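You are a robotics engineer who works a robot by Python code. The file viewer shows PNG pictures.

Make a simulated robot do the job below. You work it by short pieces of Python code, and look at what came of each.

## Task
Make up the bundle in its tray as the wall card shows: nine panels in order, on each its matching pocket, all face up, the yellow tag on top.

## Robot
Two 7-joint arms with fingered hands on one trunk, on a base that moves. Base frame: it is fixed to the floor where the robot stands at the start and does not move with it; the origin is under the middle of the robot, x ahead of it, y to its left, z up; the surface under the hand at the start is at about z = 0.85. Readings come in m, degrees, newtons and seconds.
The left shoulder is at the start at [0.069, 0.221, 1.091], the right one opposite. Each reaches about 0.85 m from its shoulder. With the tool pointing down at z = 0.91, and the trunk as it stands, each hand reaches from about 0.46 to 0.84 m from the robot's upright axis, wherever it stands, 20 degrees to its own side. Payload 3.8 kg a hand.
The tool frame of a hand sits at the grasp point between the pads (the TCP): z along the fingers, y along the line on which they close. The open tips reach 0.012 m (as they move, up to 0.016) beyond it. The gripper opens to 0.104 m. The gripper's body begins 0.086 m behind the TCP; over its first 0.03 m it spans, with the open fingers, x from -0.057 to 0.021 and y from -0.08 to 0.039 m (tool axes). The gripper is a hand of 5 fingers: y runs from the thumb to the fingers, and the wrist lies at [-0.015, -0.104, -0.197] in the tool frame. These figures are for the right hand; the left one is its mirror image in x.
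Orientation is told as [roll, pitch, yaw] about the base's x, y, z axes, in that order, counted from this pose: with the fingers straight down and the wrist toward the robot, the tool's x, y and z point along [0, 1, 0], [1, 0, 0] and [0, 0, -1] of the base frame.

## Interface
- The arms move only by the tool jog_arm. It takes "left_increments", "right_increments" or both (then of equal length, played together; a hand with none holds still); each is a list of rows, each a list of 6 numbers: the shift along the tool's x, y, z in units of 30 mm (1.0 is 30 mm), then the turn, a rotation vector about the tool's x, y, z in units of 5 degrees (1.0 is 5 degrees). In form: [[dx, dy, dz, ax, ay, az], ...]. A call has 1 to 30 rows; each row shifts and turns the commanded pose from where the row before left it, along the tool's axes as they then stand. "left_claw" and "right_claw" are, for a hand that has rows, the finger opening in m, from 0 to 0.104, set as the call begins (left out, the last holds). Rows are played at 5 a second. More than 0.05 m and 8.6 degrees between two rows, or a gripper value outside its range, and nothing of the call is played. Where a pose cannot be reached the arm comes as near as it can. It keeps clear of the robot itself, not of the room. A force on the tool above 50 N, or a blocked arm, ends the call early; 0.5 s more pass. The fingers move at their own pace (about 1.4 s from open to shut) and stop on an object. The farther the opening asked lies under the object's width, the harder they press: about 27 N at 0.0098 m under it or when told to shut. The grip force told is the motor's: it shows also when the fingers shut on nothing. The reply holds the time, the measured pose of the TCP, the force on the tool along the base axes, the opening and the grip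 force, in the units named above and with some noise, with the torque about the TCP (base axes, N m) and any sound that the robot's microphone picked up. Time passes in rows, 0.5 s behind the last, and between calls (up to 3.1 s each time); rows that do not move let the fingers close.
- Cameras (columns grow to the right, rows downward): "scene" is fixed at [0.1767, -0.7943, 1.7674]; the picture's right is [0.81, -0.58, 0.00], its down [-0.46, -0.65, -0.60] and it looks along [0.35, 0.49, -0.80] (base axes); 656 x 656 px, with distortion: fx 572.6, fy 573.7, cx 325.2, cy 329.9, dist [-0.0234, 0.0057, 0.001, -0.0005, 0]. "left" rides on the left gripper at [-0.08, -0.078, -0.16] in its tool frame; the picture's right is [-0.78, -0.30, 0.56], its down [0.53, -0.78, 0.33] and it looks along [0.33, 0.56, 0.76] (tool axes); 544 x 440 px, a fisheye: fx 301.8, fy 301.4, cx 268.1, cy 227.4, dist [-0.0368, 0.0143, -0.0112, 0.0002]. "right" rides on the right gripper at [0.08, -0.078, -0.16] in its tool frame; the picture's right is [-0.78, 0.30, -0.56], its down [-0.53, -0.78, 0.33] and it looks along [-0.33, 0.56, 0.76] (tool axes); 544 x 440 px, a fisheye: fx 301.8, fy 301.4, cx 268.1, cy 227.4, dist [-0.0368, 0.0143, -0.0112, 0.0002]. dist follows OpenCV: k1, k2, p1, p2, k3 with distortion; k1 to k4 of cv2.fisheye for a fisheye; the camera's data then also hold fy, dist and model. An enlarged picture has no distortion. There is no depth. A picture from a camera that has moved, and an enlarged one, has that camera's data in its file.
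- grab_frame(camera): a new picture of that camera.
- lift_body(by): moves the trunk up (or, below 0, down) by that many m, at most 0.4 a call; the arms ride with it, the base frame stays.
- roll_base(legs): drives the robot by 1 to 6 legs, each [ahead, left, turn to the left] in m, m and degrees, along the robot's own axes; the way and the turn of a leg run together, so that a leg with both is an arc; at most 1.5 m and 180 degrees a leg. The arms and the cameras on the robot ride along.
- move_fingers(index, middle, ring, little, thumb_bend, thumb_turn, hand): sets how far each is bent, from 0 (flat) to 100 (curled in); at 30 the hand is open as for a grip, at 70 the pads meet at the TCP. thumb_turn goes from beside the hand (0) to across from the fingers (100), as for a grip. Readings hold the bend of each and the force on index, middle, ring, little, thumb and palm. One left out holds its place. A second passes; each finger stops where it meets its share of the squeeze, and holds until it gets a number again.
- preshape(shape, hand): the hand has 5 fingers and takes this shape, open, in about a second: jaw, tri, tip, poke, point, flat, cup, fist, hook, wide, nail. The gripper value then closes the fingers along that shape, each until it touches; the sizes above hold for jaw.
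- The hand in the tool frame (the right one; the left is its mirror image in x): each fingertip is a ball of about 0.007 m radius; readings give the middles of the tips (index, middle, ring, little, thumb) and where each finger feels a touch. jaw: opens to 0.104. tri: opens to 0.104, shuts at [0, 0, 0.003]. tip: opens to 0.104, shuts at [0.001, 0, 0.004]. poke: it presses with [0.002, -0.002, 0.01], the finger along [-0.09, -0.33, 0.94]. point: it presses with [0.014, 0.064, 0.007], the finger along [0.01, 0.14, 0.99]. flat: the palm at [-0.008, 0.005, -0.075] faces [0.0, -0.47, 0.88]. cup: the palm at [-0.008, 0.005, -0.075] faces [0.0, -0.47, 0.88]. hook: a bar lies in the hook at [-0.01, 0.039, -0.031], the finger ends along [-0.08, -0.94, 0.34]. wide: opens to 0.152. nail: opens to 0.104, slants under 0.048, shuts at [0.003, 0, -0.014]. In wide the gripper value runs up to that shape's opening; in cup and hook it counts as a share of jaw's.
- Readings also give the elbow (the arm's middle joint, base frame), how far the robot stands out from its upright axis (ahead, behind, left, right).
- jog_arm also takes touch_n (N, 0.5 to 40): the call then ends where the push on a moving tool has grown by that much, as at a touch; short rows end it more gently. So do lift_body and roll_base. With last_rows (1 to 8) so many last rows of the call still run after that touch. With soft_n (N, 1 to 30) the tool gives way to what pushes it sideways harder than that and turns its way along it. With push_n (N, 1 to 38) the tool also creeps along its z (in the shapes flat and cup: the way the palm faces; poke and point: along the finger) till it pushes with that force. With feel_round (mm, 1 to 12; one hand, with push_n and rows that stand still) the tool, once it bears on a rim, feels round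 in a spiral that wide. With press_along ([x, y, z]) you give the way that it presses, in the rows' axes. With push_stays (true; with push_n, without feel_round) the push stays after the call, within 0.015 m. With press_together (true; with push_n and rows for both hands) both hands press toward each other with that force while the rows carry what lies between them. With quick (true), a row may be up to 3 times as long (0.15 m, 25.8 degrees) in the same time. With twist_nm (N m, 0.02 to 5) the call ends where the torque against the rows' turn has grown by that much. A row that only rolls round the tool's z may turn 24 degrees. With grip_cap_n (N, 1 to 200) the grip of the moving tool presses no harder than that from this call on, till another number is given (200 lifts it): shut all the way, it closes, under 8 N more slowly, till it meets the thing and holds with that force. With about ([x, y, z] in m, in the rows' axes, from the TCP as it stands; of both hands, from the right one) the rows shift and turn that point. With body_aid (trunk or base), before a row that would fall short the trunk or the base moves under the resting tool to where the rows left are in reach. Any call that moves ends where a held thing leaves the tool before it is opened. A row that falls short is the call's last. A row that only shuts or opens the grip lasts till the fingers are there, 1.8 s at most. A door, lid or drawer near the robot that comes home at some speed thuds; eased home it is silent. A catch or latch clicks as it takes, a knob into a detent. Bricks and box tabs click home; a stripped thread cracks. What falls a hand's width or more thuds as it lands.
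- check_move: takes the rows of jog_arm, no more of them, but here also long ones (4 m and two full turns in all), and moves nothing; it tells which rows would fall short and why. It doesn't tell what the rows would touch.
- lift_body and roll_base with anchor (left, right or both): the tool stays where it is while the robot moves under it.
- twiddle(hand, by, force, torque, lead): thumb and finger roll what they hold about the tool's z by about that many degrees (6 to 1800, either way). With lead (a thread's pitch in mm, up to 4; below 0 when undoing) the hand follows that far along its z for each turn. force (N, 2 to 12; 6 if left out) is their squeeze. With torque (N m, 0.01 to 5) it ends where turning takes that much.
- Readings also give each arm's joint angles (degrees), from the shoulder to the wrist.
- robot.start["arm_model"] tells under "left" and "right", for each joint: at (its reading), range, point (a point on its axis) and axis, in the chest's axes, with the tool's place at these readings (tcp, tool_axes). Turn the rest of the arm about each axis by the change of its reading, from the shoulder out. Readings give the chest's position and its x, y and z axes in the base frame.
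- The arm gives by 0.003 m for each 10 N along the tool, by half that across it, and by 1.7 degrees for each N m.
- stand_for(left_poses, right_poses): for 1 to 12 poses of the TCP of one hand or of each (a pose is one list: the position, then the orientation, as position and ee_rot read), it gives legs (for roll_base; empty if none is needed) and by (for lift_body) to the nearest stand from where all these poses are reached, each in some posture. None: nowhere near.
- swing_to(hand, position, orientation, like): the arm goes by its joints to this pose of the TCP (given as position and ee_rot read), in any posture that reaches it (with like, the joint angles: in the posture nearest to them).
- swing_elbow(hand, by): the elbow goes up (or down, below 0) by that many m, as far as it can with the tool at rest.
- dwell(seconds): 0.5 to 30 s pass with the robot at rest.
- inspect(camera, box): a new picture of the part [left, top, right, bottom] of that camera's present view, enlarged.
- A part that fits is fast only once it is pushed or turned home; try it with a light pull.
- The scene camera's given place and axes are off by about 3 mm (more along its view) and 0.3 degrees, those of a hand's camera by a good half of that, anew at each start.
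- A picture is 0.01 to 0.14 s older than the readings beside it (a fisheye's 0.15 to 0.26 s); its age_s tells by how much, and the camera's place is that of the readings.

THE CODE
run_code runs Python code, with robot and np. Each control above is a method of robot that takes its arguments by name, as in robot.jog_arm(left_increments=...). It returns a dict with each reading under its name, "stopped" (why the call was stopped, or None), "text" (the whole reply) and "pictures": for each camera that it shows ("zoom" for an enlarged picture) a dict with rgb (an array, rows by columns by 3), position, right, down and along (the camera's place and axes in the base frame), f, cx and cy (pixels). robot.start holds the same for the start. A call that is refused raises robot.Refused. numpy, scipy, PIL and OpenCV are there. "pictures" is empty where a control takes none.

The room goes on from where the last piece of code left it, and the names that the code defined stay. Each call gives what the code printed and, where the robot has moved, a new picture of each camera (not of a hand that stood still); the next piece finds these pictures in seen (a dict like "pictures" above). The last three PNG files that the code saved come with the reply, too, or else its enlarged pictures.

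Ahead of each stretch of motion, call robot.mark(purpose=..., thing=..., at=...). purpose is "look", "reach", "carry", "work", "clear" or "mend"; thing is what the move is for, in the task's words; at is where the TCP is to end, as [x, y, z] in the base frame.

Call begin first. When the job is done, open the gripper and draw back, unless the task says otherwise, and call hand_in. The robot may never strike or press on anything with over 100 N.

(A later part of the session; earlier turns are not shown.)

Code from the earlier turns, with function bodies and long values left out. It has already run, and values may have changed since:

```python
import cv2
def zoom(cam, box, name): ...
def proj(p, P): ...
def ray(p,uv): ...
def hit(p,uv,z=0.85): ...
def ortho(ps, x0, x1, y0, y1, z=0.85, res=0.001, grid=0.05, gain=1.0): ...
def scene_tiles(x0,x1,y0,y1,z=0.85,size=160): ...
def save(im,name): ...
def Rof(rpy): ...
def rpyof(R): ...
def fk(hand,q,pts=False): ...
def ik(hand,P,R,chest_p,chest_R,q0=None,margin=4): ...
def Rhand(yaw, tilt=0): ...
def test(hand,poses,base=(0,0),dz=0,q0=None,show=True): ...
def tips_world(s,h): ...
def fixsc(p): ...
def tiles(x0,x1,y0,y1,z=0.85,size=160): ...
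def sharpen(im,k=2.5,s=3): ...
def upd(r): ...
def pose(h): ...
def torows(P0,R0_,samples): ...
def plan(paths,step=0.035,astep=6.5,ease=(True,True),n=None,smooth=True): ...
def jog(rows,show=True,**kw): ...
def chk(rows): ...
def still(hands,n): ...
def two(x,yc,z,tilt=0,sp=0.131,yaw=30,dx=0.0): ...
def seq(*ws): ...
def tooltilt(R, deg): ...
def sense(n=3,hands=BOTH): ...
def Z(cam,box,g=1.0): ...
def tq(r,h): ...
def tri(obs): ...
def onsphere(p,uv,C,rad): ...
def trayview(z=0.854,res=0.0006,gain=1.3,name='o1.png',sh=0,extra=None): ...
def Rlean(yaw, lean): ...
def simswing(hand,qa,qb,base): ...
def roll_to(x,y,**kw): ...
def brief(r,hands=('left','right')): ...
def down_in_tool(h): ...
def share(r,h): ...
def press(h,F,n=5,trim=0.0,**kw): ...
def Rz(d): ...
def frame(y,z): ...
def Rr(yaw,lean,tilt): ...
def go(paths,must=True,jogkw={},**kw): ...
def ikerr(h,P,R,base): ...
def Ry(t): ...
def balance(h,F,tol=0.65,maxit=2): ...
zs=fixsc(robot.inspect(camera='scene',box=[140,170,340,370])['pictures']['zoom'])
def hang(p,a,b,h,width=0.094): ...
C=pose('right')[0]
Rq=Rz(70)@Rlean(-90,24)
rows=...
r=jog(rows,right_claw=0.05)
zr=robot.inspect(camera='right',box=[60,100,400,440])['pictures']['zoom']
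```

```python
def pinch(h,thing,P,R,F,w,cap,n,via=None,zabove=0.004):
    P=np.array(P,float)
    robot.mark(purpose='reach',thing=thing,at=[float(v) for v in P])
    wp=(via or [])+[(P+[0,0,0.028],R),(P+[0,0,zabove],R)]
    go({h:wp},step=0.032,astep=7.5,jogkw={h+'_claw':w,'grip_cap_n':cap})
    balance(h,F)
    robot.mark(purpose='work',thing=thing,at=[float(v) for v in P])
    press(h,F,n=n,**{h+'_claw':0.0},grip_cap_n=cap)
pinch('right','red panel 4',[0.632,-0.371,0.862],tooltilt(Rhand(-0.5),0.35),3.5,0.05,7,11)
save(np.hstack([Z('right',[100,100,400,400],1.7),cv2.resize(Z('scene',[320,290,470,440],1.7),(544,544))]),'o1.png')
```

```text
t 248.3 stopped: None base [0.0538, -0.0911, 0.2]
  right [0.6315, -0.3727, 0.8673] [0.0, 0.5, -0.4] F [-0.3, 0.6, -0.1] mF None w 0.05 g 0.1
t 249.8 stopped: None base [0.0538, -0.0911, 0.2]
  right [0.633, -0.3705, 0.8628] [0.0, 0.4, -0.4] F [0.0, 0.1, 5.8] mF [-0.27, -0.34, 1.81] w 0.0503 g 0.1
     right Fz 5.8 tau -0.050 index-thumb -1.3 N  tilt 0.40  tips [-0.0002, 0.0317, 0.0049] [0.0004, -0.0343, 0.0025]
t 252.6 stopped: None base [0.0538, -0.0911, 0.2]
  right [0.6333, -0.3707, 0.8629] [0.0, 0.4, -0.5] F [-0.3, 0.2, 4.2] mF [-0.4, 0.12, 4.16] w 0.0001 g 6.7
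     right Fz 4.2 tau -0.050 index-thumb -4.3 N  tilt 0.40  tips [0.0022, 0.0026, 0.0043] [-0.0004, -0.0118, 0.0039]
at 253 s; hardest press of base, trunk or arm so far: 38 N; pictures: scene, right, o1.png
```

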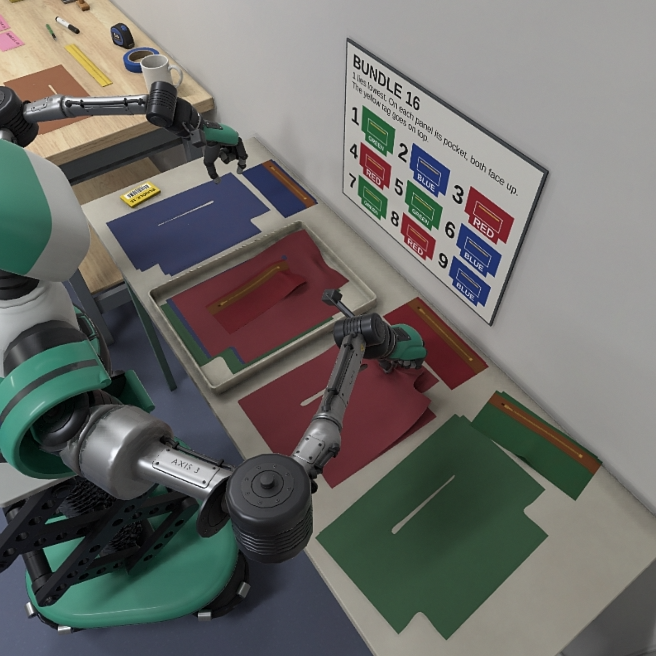

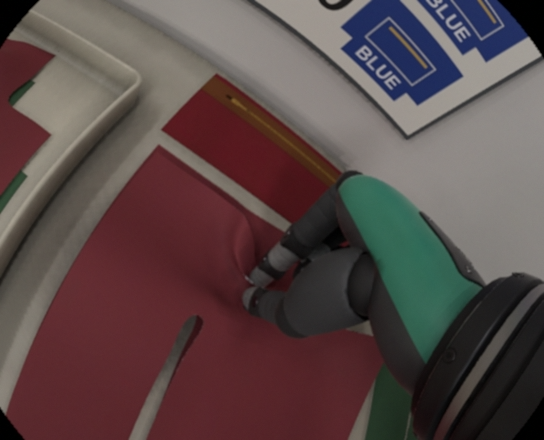

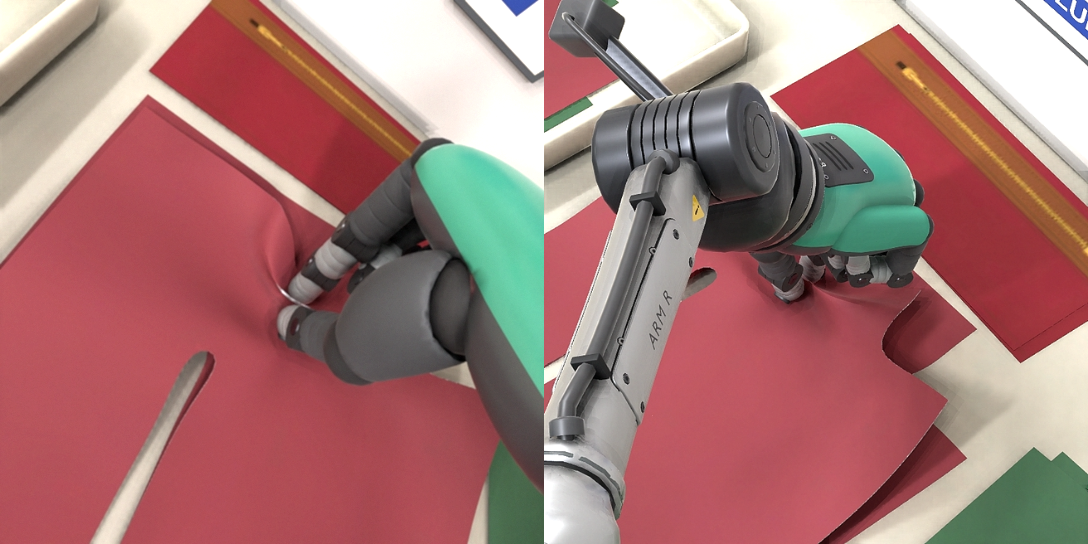

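```python
def hoverview(h,z,box=None):
    box=box or ([40,140,340,440] if h=='right' else [204,140,504,440])
    zr=robot.inspect(camera=h,box=box)['pictures']['zoom']
    g=2.0 if h=='right' else 1.6
    save(np.hstack([np.clip(zr['rgb']*g,0,255).astype(np.uint8),ortho(zr,0.28,0.28+0.0007*543.5,-0.28,0.12,z=z,res=0.0007,gain=g,grid=0.02)[:544]]),'o1.png')
    return zr
robot.mark(purpose='carry',thing='red panel 4',at=[0.628,-0.079,0.897])
r=go({'right':[([0.622,-0.37,0.93],Rhand(0,2)),([0.572,-0.37,1.03],Rhand(0,6)),([0.485,-0.362,1.13],Rhand(-2,10)),([0.435,-0.31,1.19],Rhand(-6,10)),([0.405,-0.18,1.195],Rhand(-13,5)),([0.372,-0.08,1.165],Rhand(-17,0))]},step=0.032)
print(r['right_joint angles'])
zr=hoverview('right',0.885)
```

```text
t 257.9 stopped: None base [0.0538, -0.0911, 0.2]
  right [0.3693, -0.0792, 1.1627] [-0.1, -0.2, -17.0] F [-0.8, -0.1, 0.0] mF None w 0.0001 g 7.0
[155.7, 21.6, -83.4, 113.4, 111.5, -105.5, 107.5]
at 258 s; hardest press of base, trunk or arm so far: 38 N; pictures: scene, right, o1.png
```

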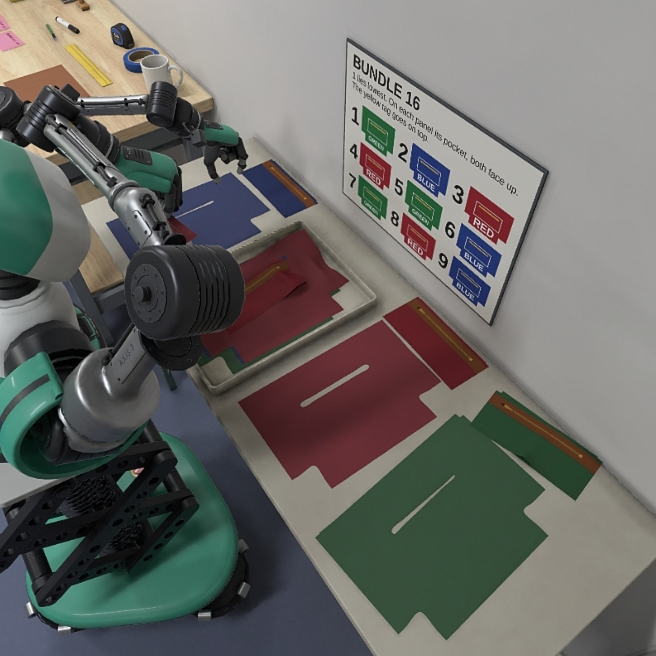

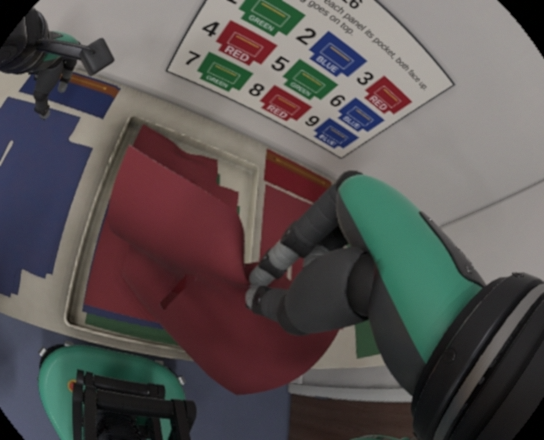

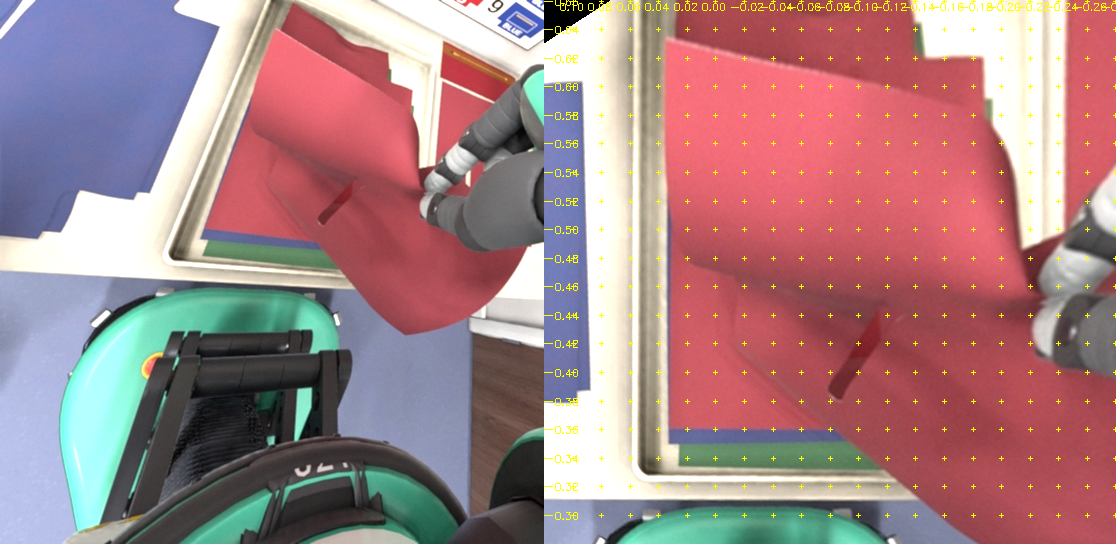

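```python
zr=hoverview('right',0.885)
save(Z('scene',[100,150,380,430],1.7),'o2.png')
```

```text
at 259 s; hardest press of base, trunk or arm so far: 38 N; pictures: o1.png, o2.png
```

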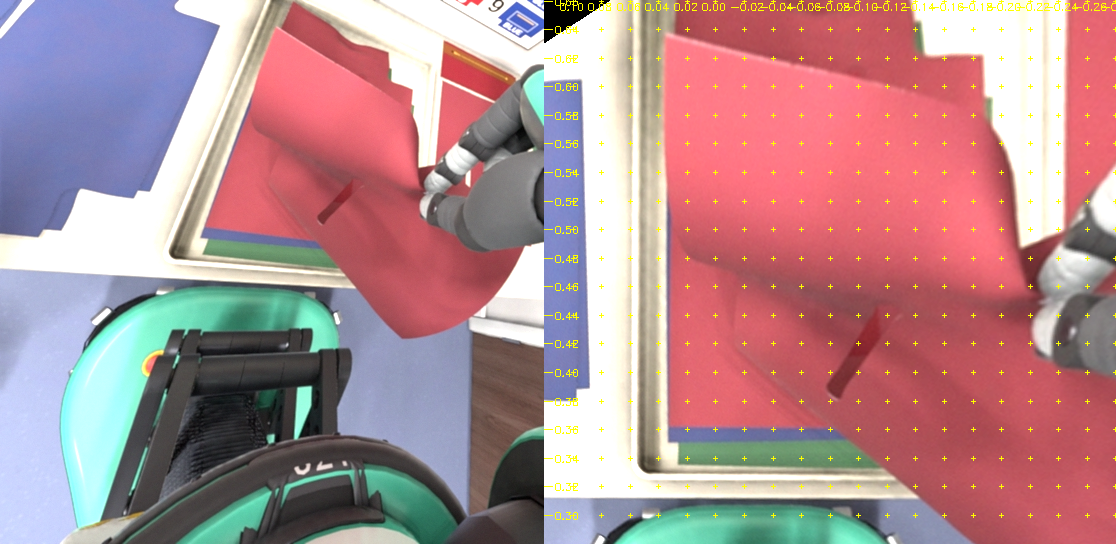

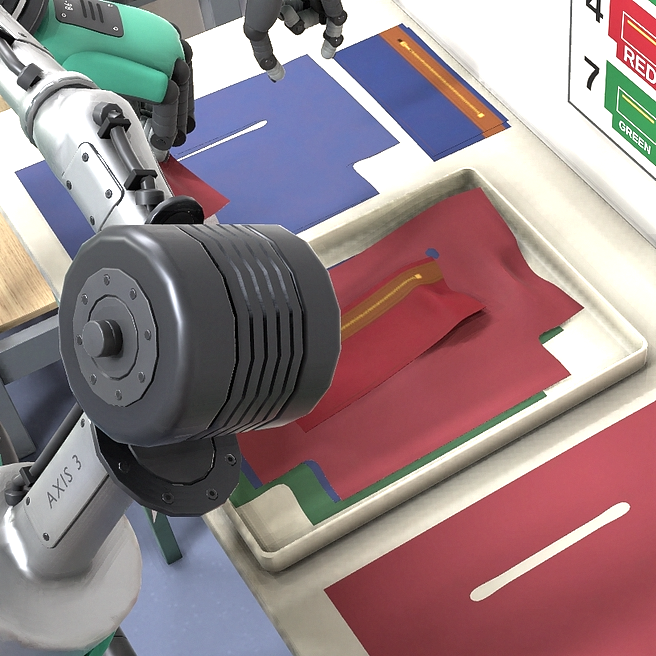

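```python
r=go({'right':[([0.372,-0.08,1.172],Rhand(3,0)),([0.37,-0.08,1.165],Rhand(23,0))]},step=0.02,astep=6)
zr=hoverview('right',0.885)
```

```text
t 260.8 stopped: None base [0.0538, -0.0911, 0.2]
  right [0.3701, -0.0788, 1.1649] [0.3, 0.3, 23.1] F [0.7, 0.5, -0.6] mF None w 0.0001 g 6.7
at 261 s; hardest press of base, trunk or arm so far: 38 N; pictures: scene, right, o1.png
```

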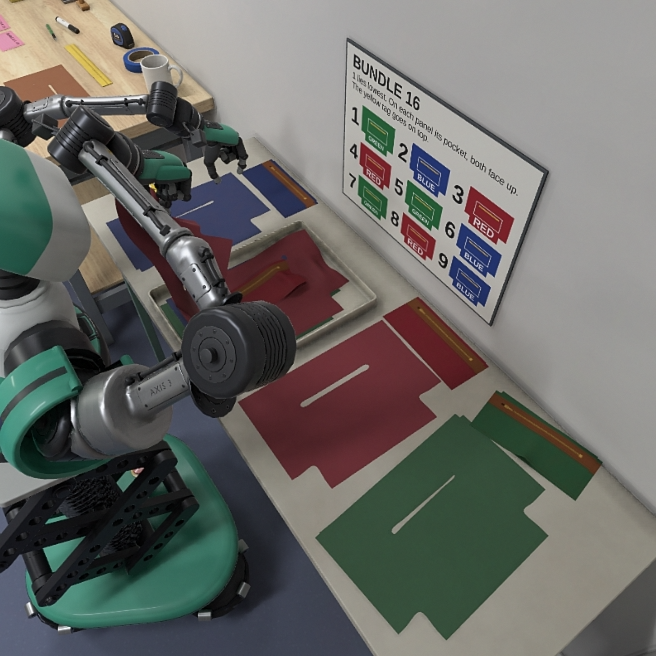

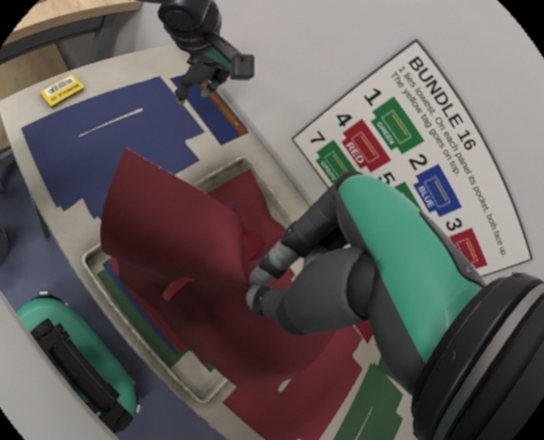

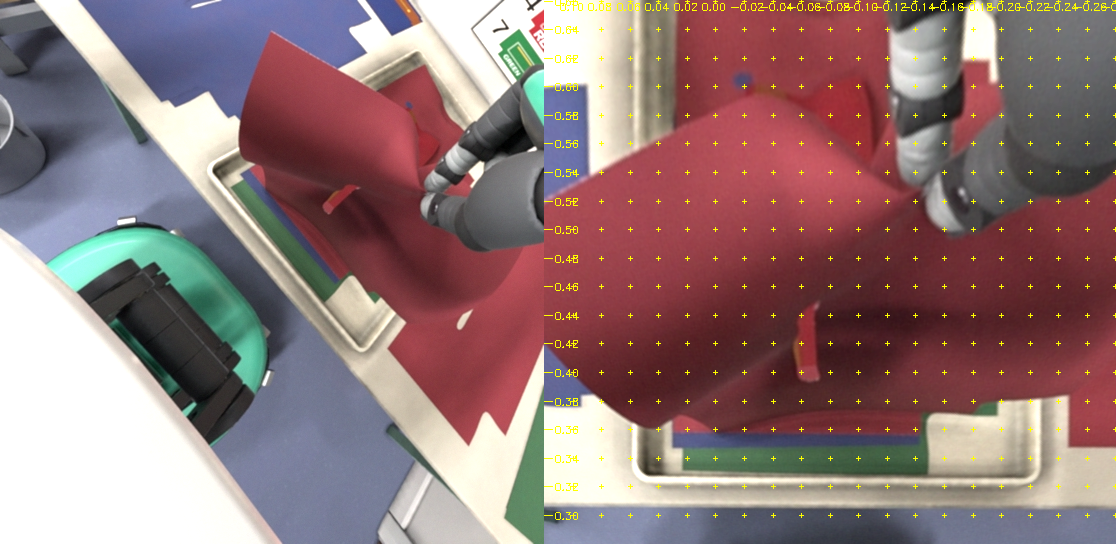

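```python
paths={'right':[([0.358,-0.057,1.152],Rhand(23,0)),([0.364,-0.058,1.135],Rhand(23,0)),([0.42,-0.064,1.119],Rhand(21,0)),([0.482,-0.071,1.082],Rhand(17,0)),([0.552,-0.077,1.02],Rhand(11,0))]}
r=go(paths,step=0.026)
zr=robot.inspect(camera='right',box=[0,140,300,440])['pictures']['zoom']
save(np.hstack([np.clip(zr['rgb']*1.8,0,255).astype(np.uint8),ortho(zr,0.28,0.28+0.0007*543.5,-0.28,0.12,z=0.862,res=0.0007,gain=1.8,grid=0.02)[:544]]),'o1.png')
```

```text
t 264.0 stopped: None base [0.0538, -0.0911, 0.2]
  right [0.5545, -0.0796, 1.0219] [-0.2, -0.3, 10.8] F [0.1, 0.3, -0.7] mF None w 0.0001 g 6.8
at 264 s; hardest press of base, trunk or arm so far: 38 N; pictures: scene, right, o1.png
```

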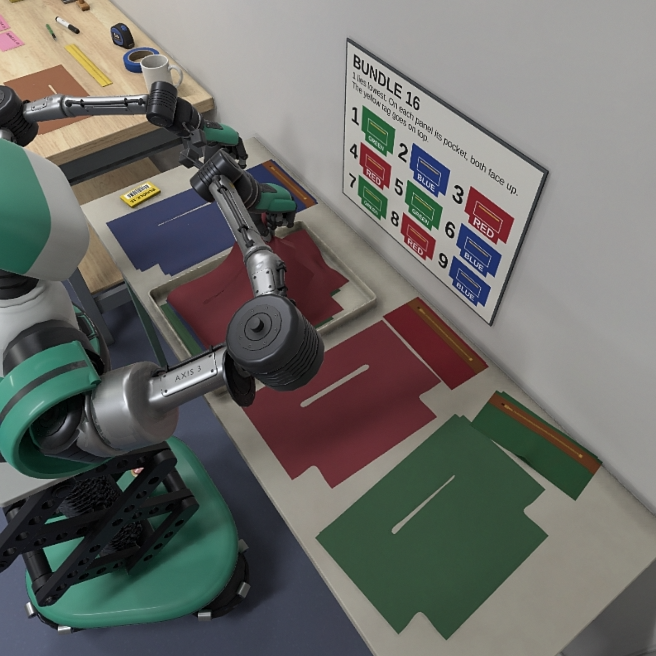

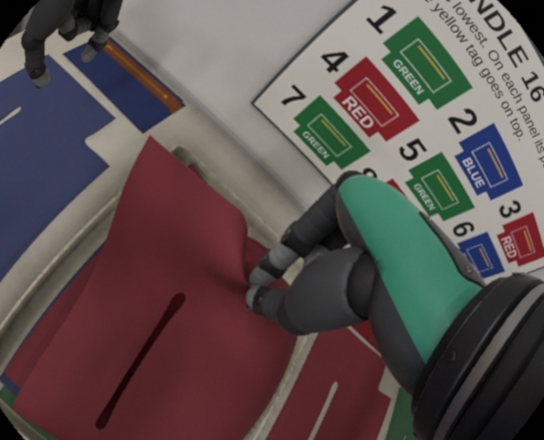

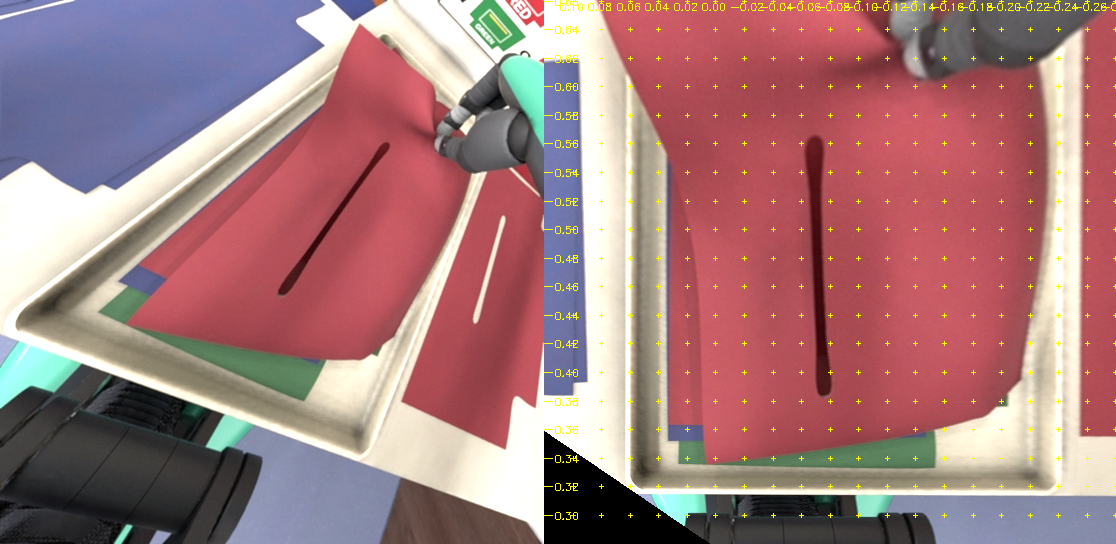

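```python
for x in (0.29,0.31,0.33):
  for t in (0,-12,-22):
    rows=plan({'right':[([0.47,-0.075,1.15],Rhand(18,0)),([0.38,-0.075,1.19],Rhand(23,t/2)),([x,-0.075,1.18],Rhand(23,t)),([x,-0.075,1.09],Rhand(23,t))]},step=0.035)
    print(x,t,len(rows['right']),chk(rows).split('\n')[0][:260])
```

```text
0.29 0 15 right hand would fall short: row 11, 12, 13, 14, 15 (row 11: the arm would meet the robot's body; short by 0.014 m and 0.0 degrees; no clear posture reaches the last pose from here; it does with the base -0.1 m ahead and 0.0 to the left; it does with the tool 
0.29 -12 15 right hand would fall short: row 13, 14, 15 (row 13: the arm would meet the robot's body; short by 0.025 m and 0.0 degrees; the last pose is in reach with the trunk moved by 0.1 m; with body_aid the robot looks for a place from which the rows are in reach)
0.29 -22 15 right hand would fall short: row 15 (row 15: the arm would meet the robot's body; short by 0.006 m and 0.0 degrees; the last pose is in reach with the trunk moved by 0.05 m; with body_aid the robot looks for a place from which the rows are in reach)
0.31 0 14 right hand would fall short: row 11, 12, 13, 14 (row 11: the arm would meet the robot's body; short by 0.007 m and 0.0 degrees; no clear posture reaches the last pose from here; it does with the base -0.071 m ahead and 0.071 to the left; it does with the tool 
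0.31 -12 14 right hand would fall short: row 13, 14 (row 13: the arm would meet the robot's body; short by 0.018 m and 0.0 degrees; the last pose is in reach with the trunk moved by 0.05 m; with body_aid the robot looks for a place from which the rows are in reach)
0.31 -22 14 every row is in reach
0.33 0 14 right hand would fall short: row 12, 13, 14 (row 12: the arm would meet the robot's body; short by 0.019 m and 0.0 degrees; the last pose is in reach with the trunk moved by 0.05 m; with body_aid the robot looks for a place from which the rows are in reach)
0.33 -12 14 every row is in reach
0.33 -22 14 every row is in reach
at 265 s; hardest press of base, trunk or arm so far: 38 N; pictures: scene
```

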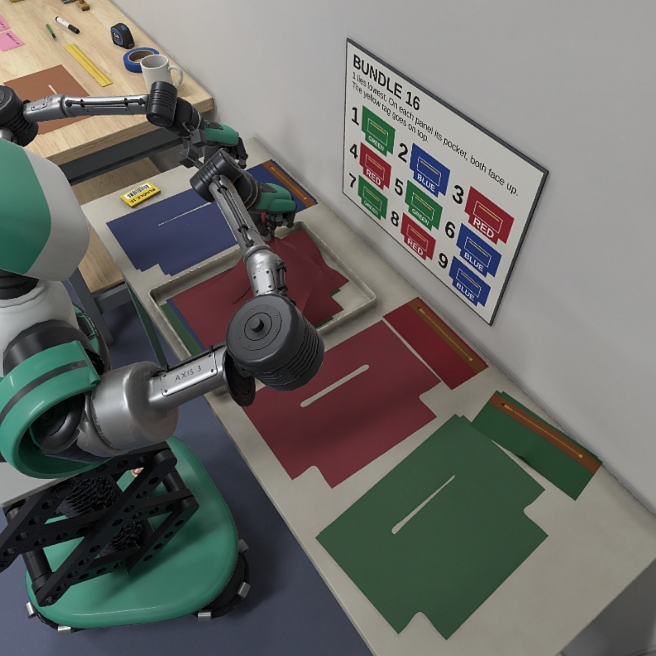

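```python
robot.mark(purpose='mend',thing='red panel 4',at=[0.255,-0.075,1.20])
r=go({'right':[([0.48,-0.076,1.13],Rhand(16,0)),([0.40,-0.073,1.195],Rhand(22,-8)),([0.325,-0.07,1.205],Rhand(23,-18))]},step=0.032)
r=roll_to(-0.016,-0.09)
zr=robot.inspect(camera='right',box=[40,100,380,440])['pictures']['zoom']
zs=fixsc(robot.inspect(camera='scene',box=[40,170,280,410])['pictures']['zoom'])
save(np.hstack([np.clip(zr['rgb']*2.0,0,255).astype(np.uint8),cv2.resize(np.clip(zs['rgb']*1.9,0,255).astype(np.uint8),(544,544))]),'o1.png')
save(ortho(zr,0.16,0.5,-0.28,0.12,z=0.92,res=0.0007,gain=2.0,grid=0.02),'o2.png')
```

```text
t 268.2 stopped: None base [0.0538, -0.0911, 0.2]
  right [0.3248, -0.0693, 1.2066] [7.1, 16.8, 24.1] F [-0.5, 0.0, -0.3] mF None w 0.0001 g 6.4
t 269.9 stopped: None base [-0.0167, -0.0868, 0.1]
  left [0.5298, 0.174, 0.9791] [0.0, 0.1, 0.3] F [0.5, -0.5, -0.5] mF None w 0.0392 g 0.0
  right [0.257, -0.0668, 1.2035] [7.2, 16.8, 24.3] F [0.0, 0.2, 0.1] mF None w 0.0001 g 7.0
at 270 s; hardest press of base, trunk or arm so far: 38 N; pictures: scene, right, left, o1.png, o2.png
```

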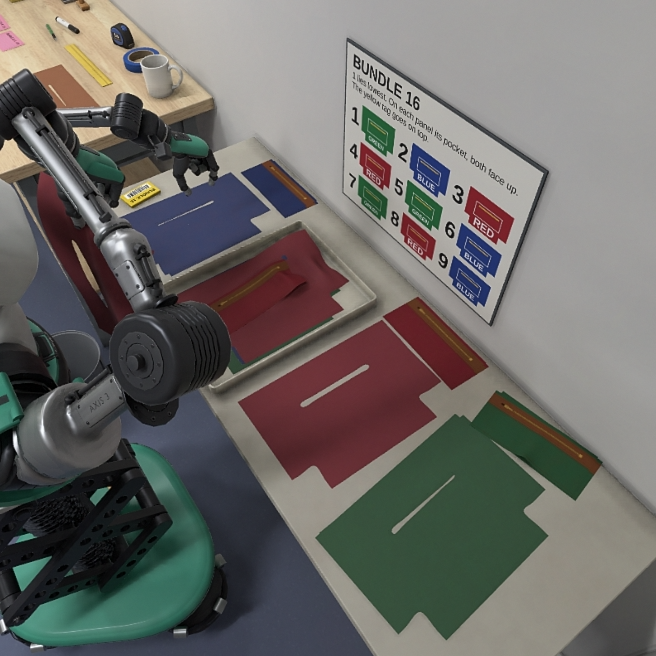

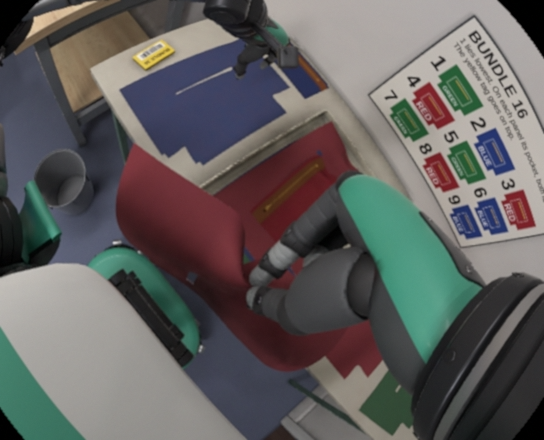

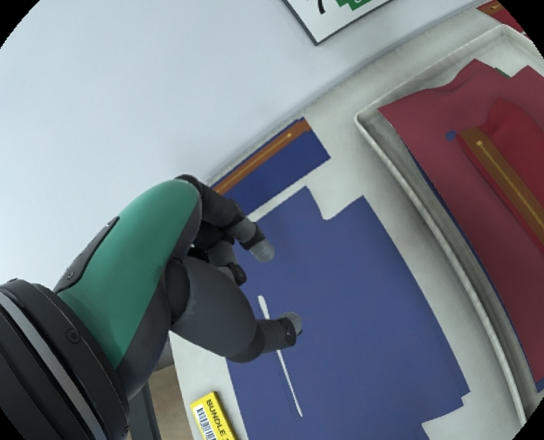

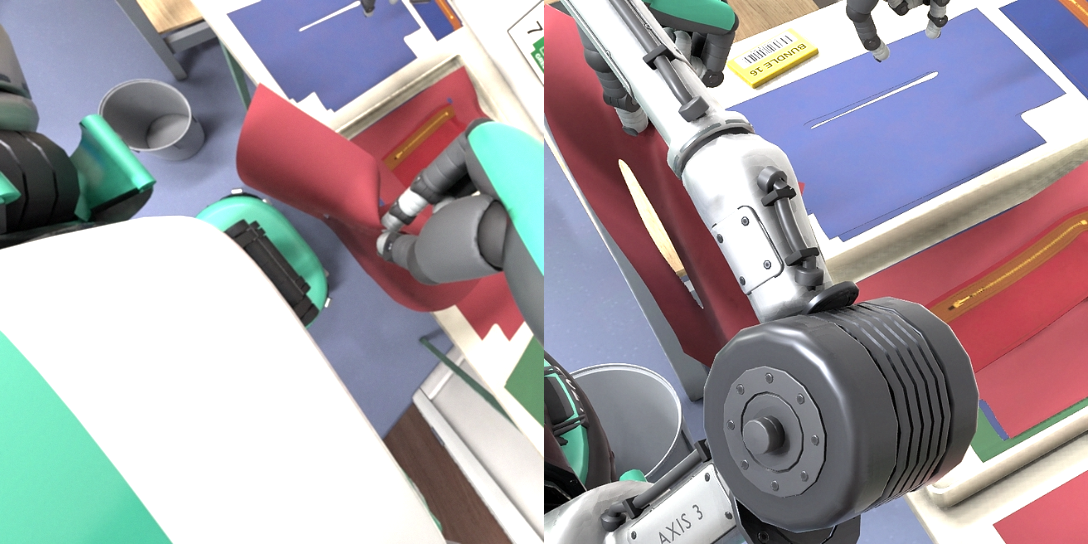

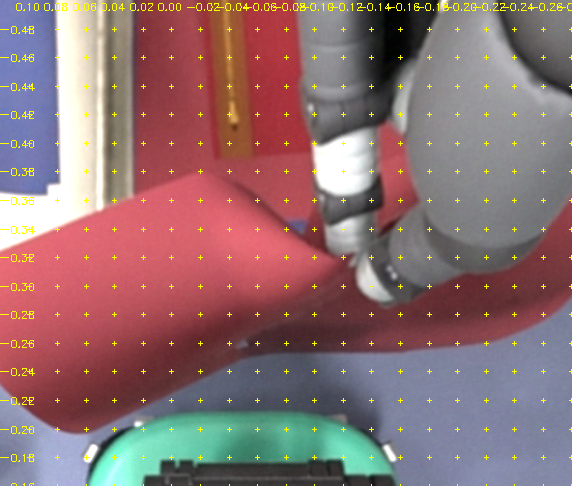

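```python
robot.mark(purpose='carry',thing='red panel 4',at=[0.628,-0.079,0.90])
r=go({'right':[([0.262,-0.06,1.10],Rhand(23,-20)),([0.33,-0.06,1.09],Rhand(21,-12)),([0.42,-0.066,1.098],Rhand(17,-3)),([0.50,-0.072,1.063],Rhand(13,0)),([0.555,-0.077,1.012],Rhand(9,0))]},step=0.03)
zr=robot.inspect(camera='right',box=[0,140,300,440])['pictures']['zoom']
def layview(h,z):
    zr=robot.inspect(camera=h,box=[0,140,300,440] if h=='right' else [244,140,544,440])['pictures']['zoom']
    g=1.8 if h=='right' else 1.5
    save(np.hstack([np.clip(zr['rgb']*g,0,255).astype(np.uint8),ortho(zr,0.28,0.28+0.0007*543.5,-0.28,0.12,z=z,res=0.0007,gain=g,grid=0.02)[:544]]),'o1.png')
layview('right',0.865)
```

```text
t 274.1 stopped: None base [-0.0166, -0.0868, 0.1]
  right [0.554, -0.0783, 1.0137] [-0.1, -0.1, 8.9] F [0.3, 0.9, 0.1] mF None w 0.0001 g 6.8
at 274 s; hardest press of base, trunk or arm so far: 38 N; pictures: scene, right, o1.png
```

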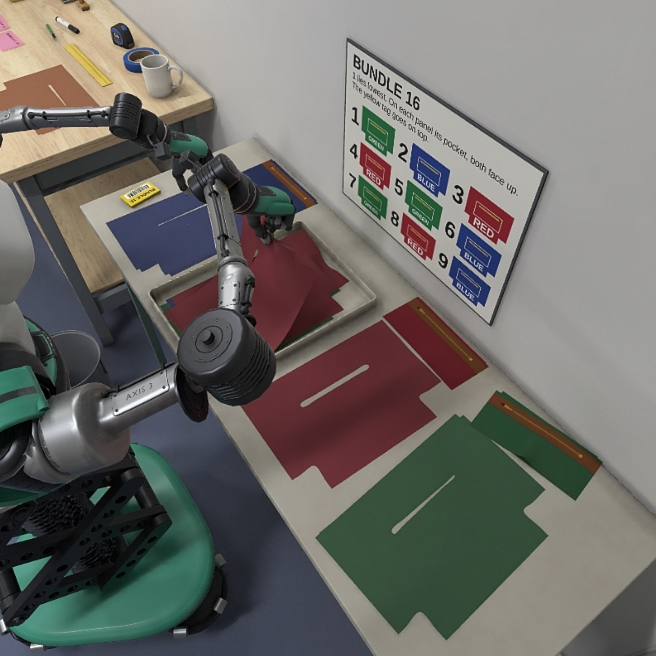

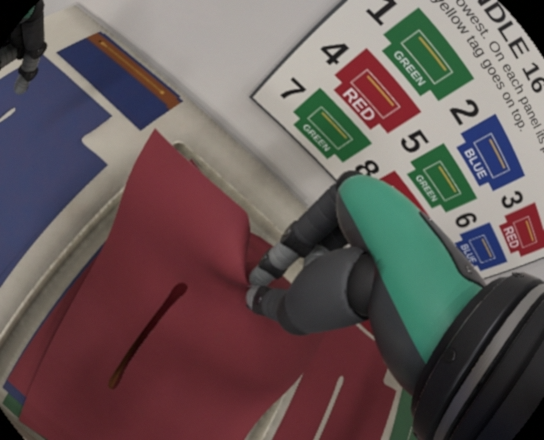

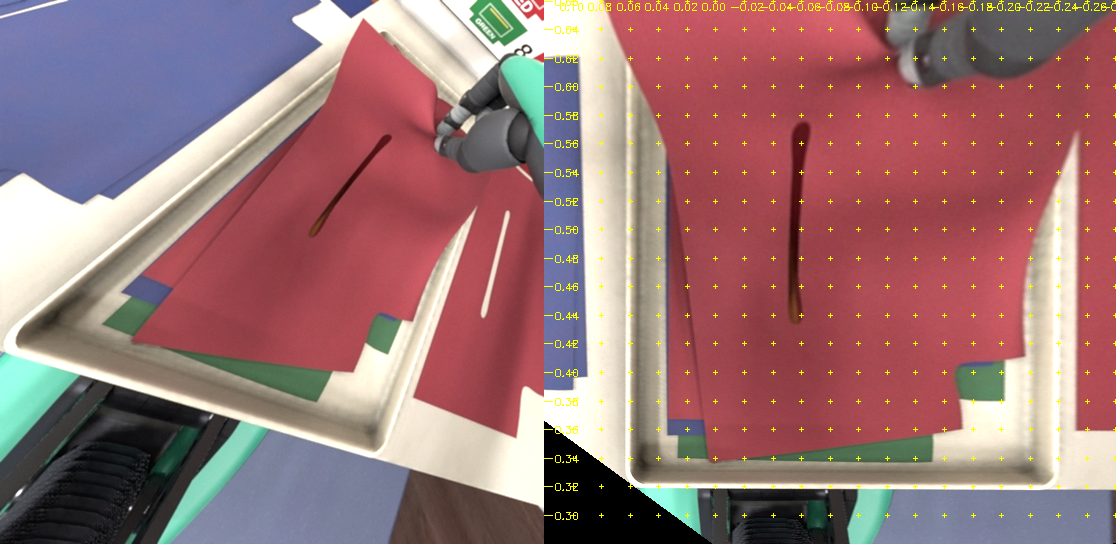

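```python
r=go({'right':[([0.60,-0.084,0.95],Rhand(-4,0)),([0.624,-0.088,0.90],Rhand(-10,0))]},step=0.026)
robot.mark(purpose='clear',thing='red panel 4',at=[0.71,-0.415,0.935])
rows=plan({'right':[([0.63,-0.091,0.93],Rhand(-11,0)),([0.66,-0.25,0.98],Rlean(-52,15)),([0.71,-0.415,0.935],Rlean(-90,25))]},step=0.04,astep=7.5)
rows['right']=[[0.]*6]*3+rows['right']; print(chk(rows)[:200])
r=jog(rows,right_claw=0.04); print(r['right_joint angles'])
T=trayview(z=0.867,gain=1.4)
zr=robot.inspect(camera='right',box=[60,160,340,440])['pictures']['zoom']
Tr=tiles(0.66,0.81,-0.51,-0.24,size=110)
save(sharpen(np.vstack([ortho(p,0.66,0.81,-0.51,-0.24,z=0.852,res=0.0003,grid=0.02,gain=1.8) for p in (zr,Tr)]),1.5),'o2.png')
print(chk(plan({'right':[([0.74,-0.43,0.862],Rlean(-90,25))]}))[:200])
```

```text
t 276.4 stopped: None base [-0.0166, -0.0867, 0.1]
  right [0.6244, -0.087, 0.9003] [-0.1, 0.3, -10.1] F [0.4, 1.1, 0.2] mF None w 0.0001 g 7.1
every row is in reach
right fingertips at the last pose, as now bent (base frame): [[0.714, -0.416, 0.932], [0.678, -0.413, 0.984], [0.66, -0.411, 0.983], [0.647, -0.409, 0.982], [0.71, -0.403, 0.93]]
t 280.9 stopped: None base [-0.0166, -0.0868, 0.1]
  right [0.7102, -0.4158, 0.9343] [25.3, 0.2, -89.6] F [-0.3, 0.4, 0.1] mF None w 0.0419 g 0.2
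[115.0, 32.3, -110.7, 63.3, 62.1, -83.8, 131.8]
every row is in reach
right fingertips at the last pose, as now bent (base frame): [[0.742, -0.457, 0.859], [0.713, -0.425, 0.902], [0.694, -0.422, 0.902], [0.681, -0.42, 0.904], [0.742, -0.401, 0.86]
at 281 s; hardest press of base, trunk or arm so far: 38 N; pictures: scene, right, o1.png, o2.png
```

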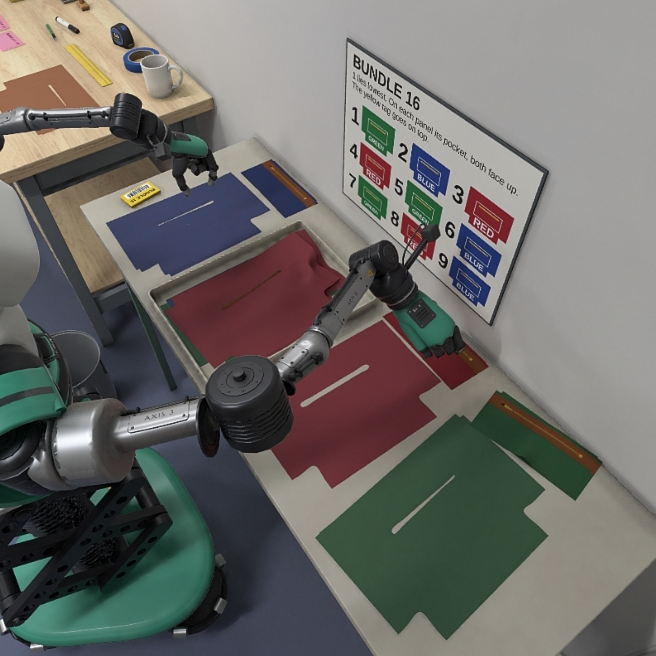

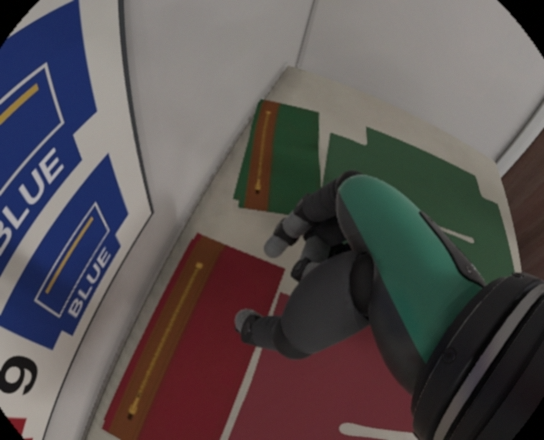

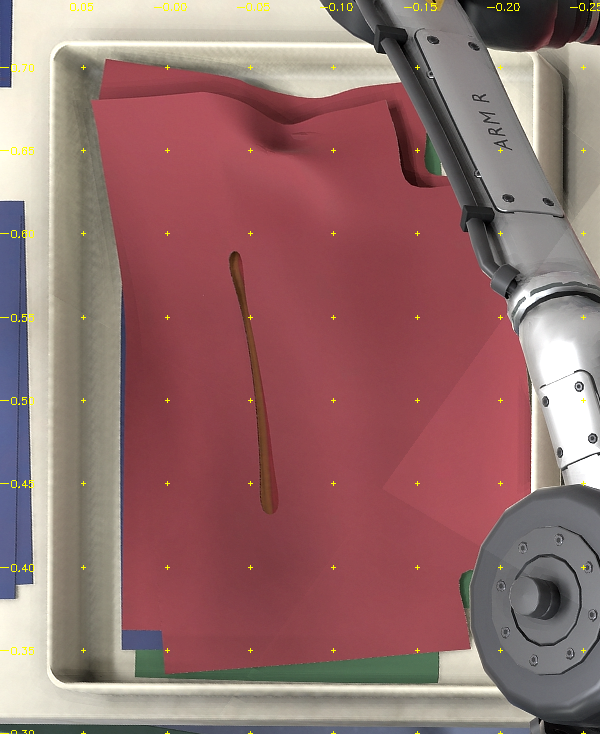

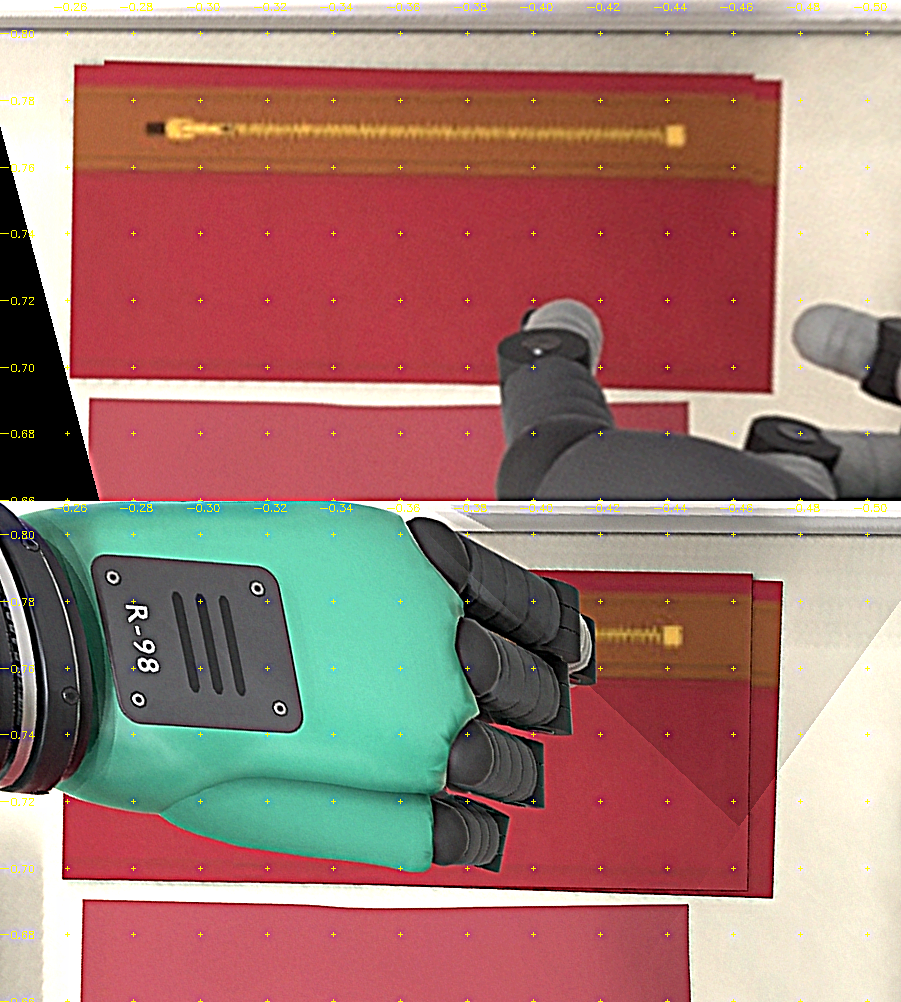

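```python
pinch('right','red pocket 4',[0.738,-0.426,0.8615],tooltilt(Rlean(-90.5,25),-0.2),2.5,0.04,6,9)
save(np.hstack([Z('right',[110,160,390,440],1.8),cv2.resize(Z('scene',[385,295,505,415],1.7),(544,544))]),'o1.png')
```

```text
t 282.4 stopped: None base [-0.0166, -0.0868, 0.1]
  right [0.7373, -0.4221, 0.8648] [24.9, -0.2, -90.5] F [-0.6, -0.5, -0.5] mF None w 0.0419 g 0.0
t 284.2 stopped: None base [-0.0166, -0.0867, 0.1]
  right [0.7377, -0.4233, 0.8618] [24.9, -0.1, -90.5] F [-0.1, 1.1, 1.3] mF [0.06, 0.02, 0.98] w 0.0355 g 0.1
   {'right_touch': [None, None, None, None, [-0.0053, -0.0239, 0.0113]]}
     right Fz 1.3 tau 0.000 index-thumb 0.0 N  tilt -0.10  tips [0.0008, 0.021, 0.0035] [0.0005, -0.0218, 0.0018]
t 285.3 stopped: None base [-0.0166, -0.0867, 0.1]
  right [0.737, -0.424, 0.8635] [25.0, -0.3, -90.7] F [-0.4, 0.1, 3.3] mF [0.26, -0.62, 3.29] w 0.0402 g 0.0
   {'right_touch': [None, None, None, None, [-0.0052, -0.0317, 0.0108]]}
     right Fz 3.3 tau -0.041 index-thumb -1.4 N  tilt -0.30  tips [0.0005, 0.028, 0.0036] [0.0004, -0.0284, 0.0032]
t 287.7 stopped: None base [-0.0166, -0.0868, 0.1]
  right [0.7373, -0.4237, 0.8649] [25.0, -0.2, -90.7] F [0.2, -0.3, 3.3] mF [0.24, 0.3, 3.29] w 0.0 g 5.8
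     right Fz 3.3 tau -0.010 index-thumb 0.8 N  tilt -0.20  tips [0.0022, 0.0018, 0.0038] [0.0006, -0.011, 0.0037]
at 288 s; hardest press of base, trunk or arm so far: 38 N; pictures: scene, right, o1.png
```

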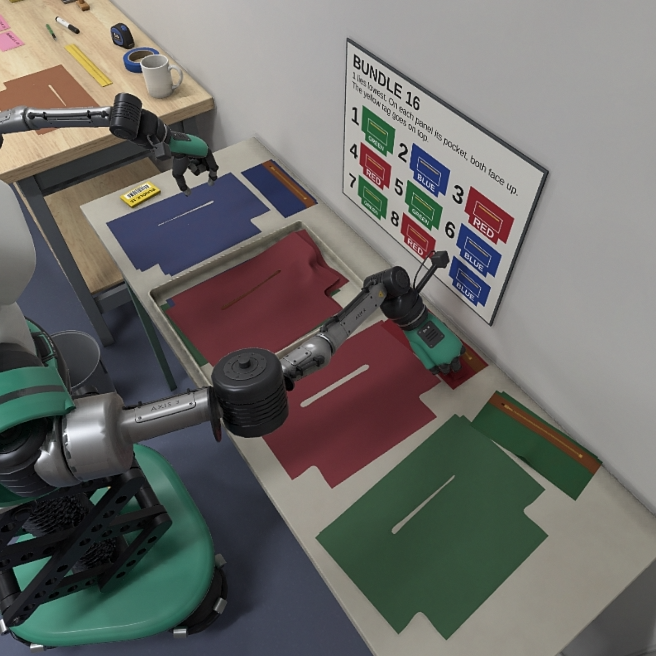

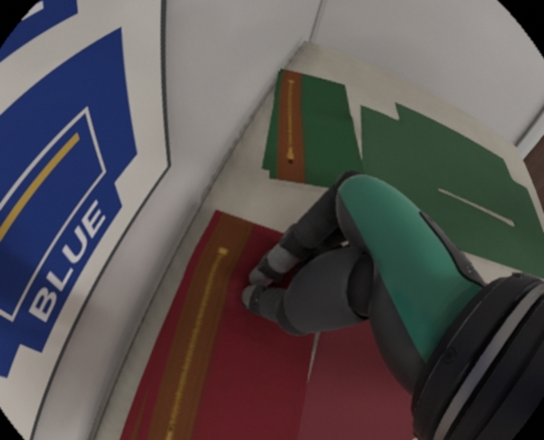

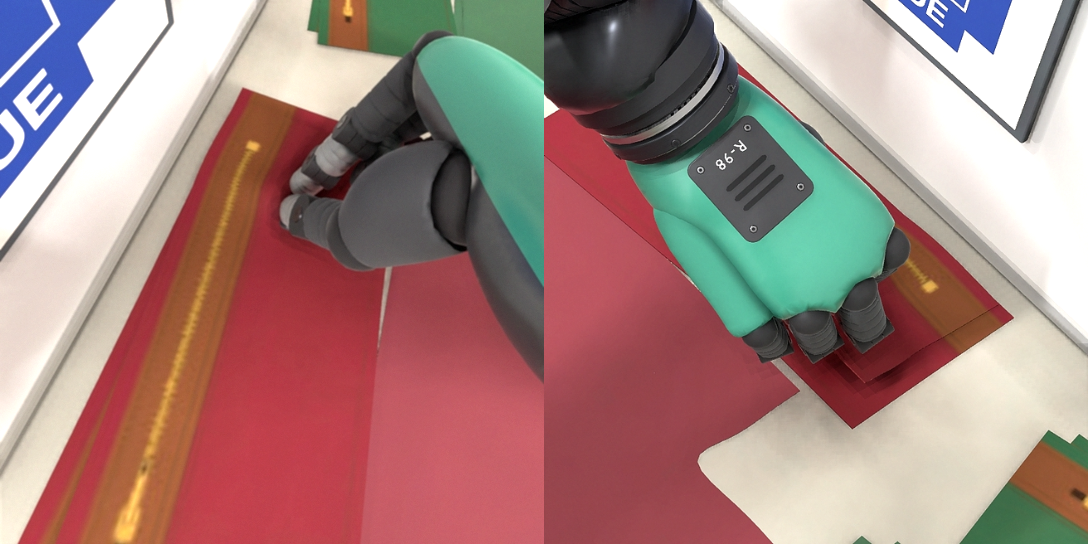

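```python
robot.mark(purpose='carry',thing='red pocket 4',at=[0.575,-0.075,0.90])
r=go({'right':[([0.734,-0.408,0.93],Rlean(-90,25))]},step=0.025); share(r,'right')
save(np.hstack([Z('right',[110,160,390,440],1.8),cv2.resize(Z('scene',[385,295,505,415],1.7),(544,544))]),'o1.png')
```

```text
t 289.2 stopped: None base [-0.0166, -0.0867, 0.1]
  right [0.7339, -0.4087, 0.9275] [24.9, -0.1, -90.0] F [-0.2, 0.4, 0.0] mF None w 0.0 g 5.9
     right Fz 0.0 tau 0.010 index-thumb 2.5 N  tilt -0.10  tips [0.0022, 0.0025, 0.004] [-0.0011, -0.0054, 0.0047]
at 289 s; hardest press of base, trunk or arm so far: 38 N; pictures: scene, right, o1.png
```

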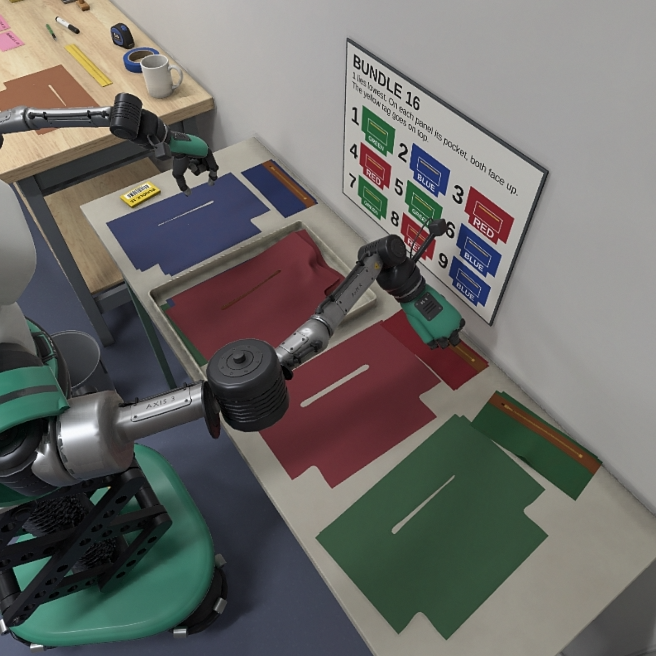

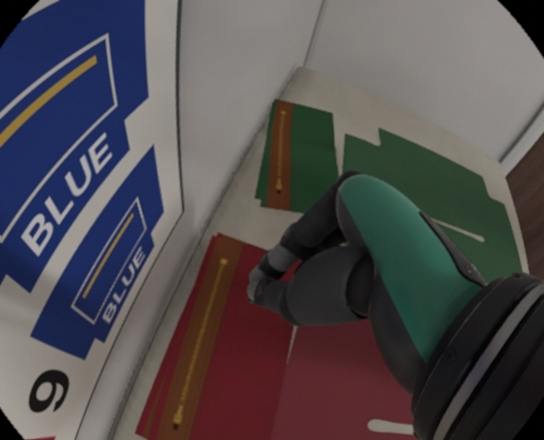

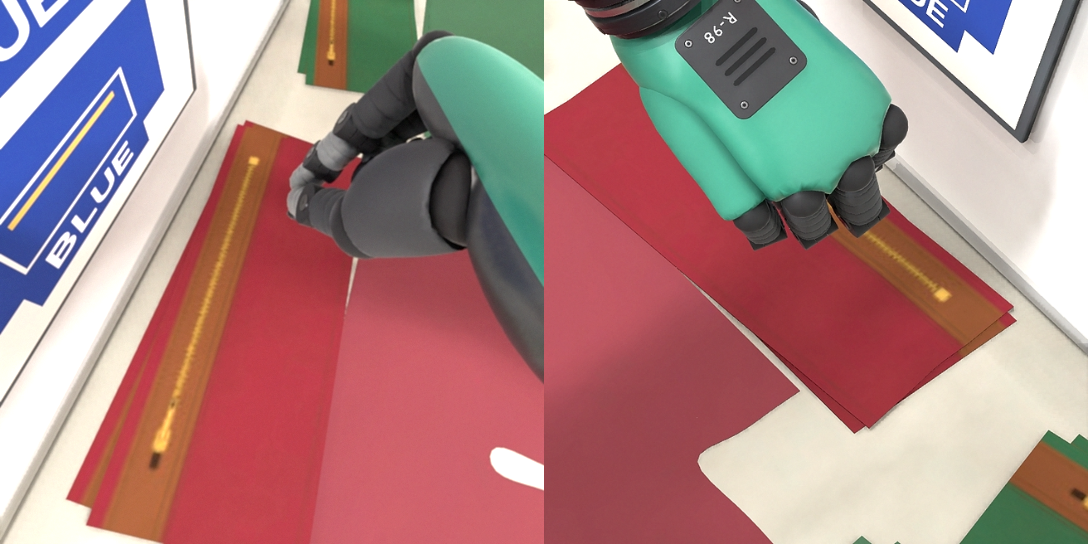

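```python
zr=robot.inspect(camera='right',box=[60,160,340,440])['pictures']['zoom']
Tr=tiles(0.66,0.81,-0.51,-0.24,size=110)
save(sharpen(np.vstack([ortho(p,0.66,0.81,-0.51,-0.24,z=0.852,res=0.0003,grid=0.02,gain=1.8) for p in (zr,Tr)]),1.5),'o2.png')
```

```text
at 292 s; hardest press of base, trunk or arm so far: 38 N; pictures: o2.png
```

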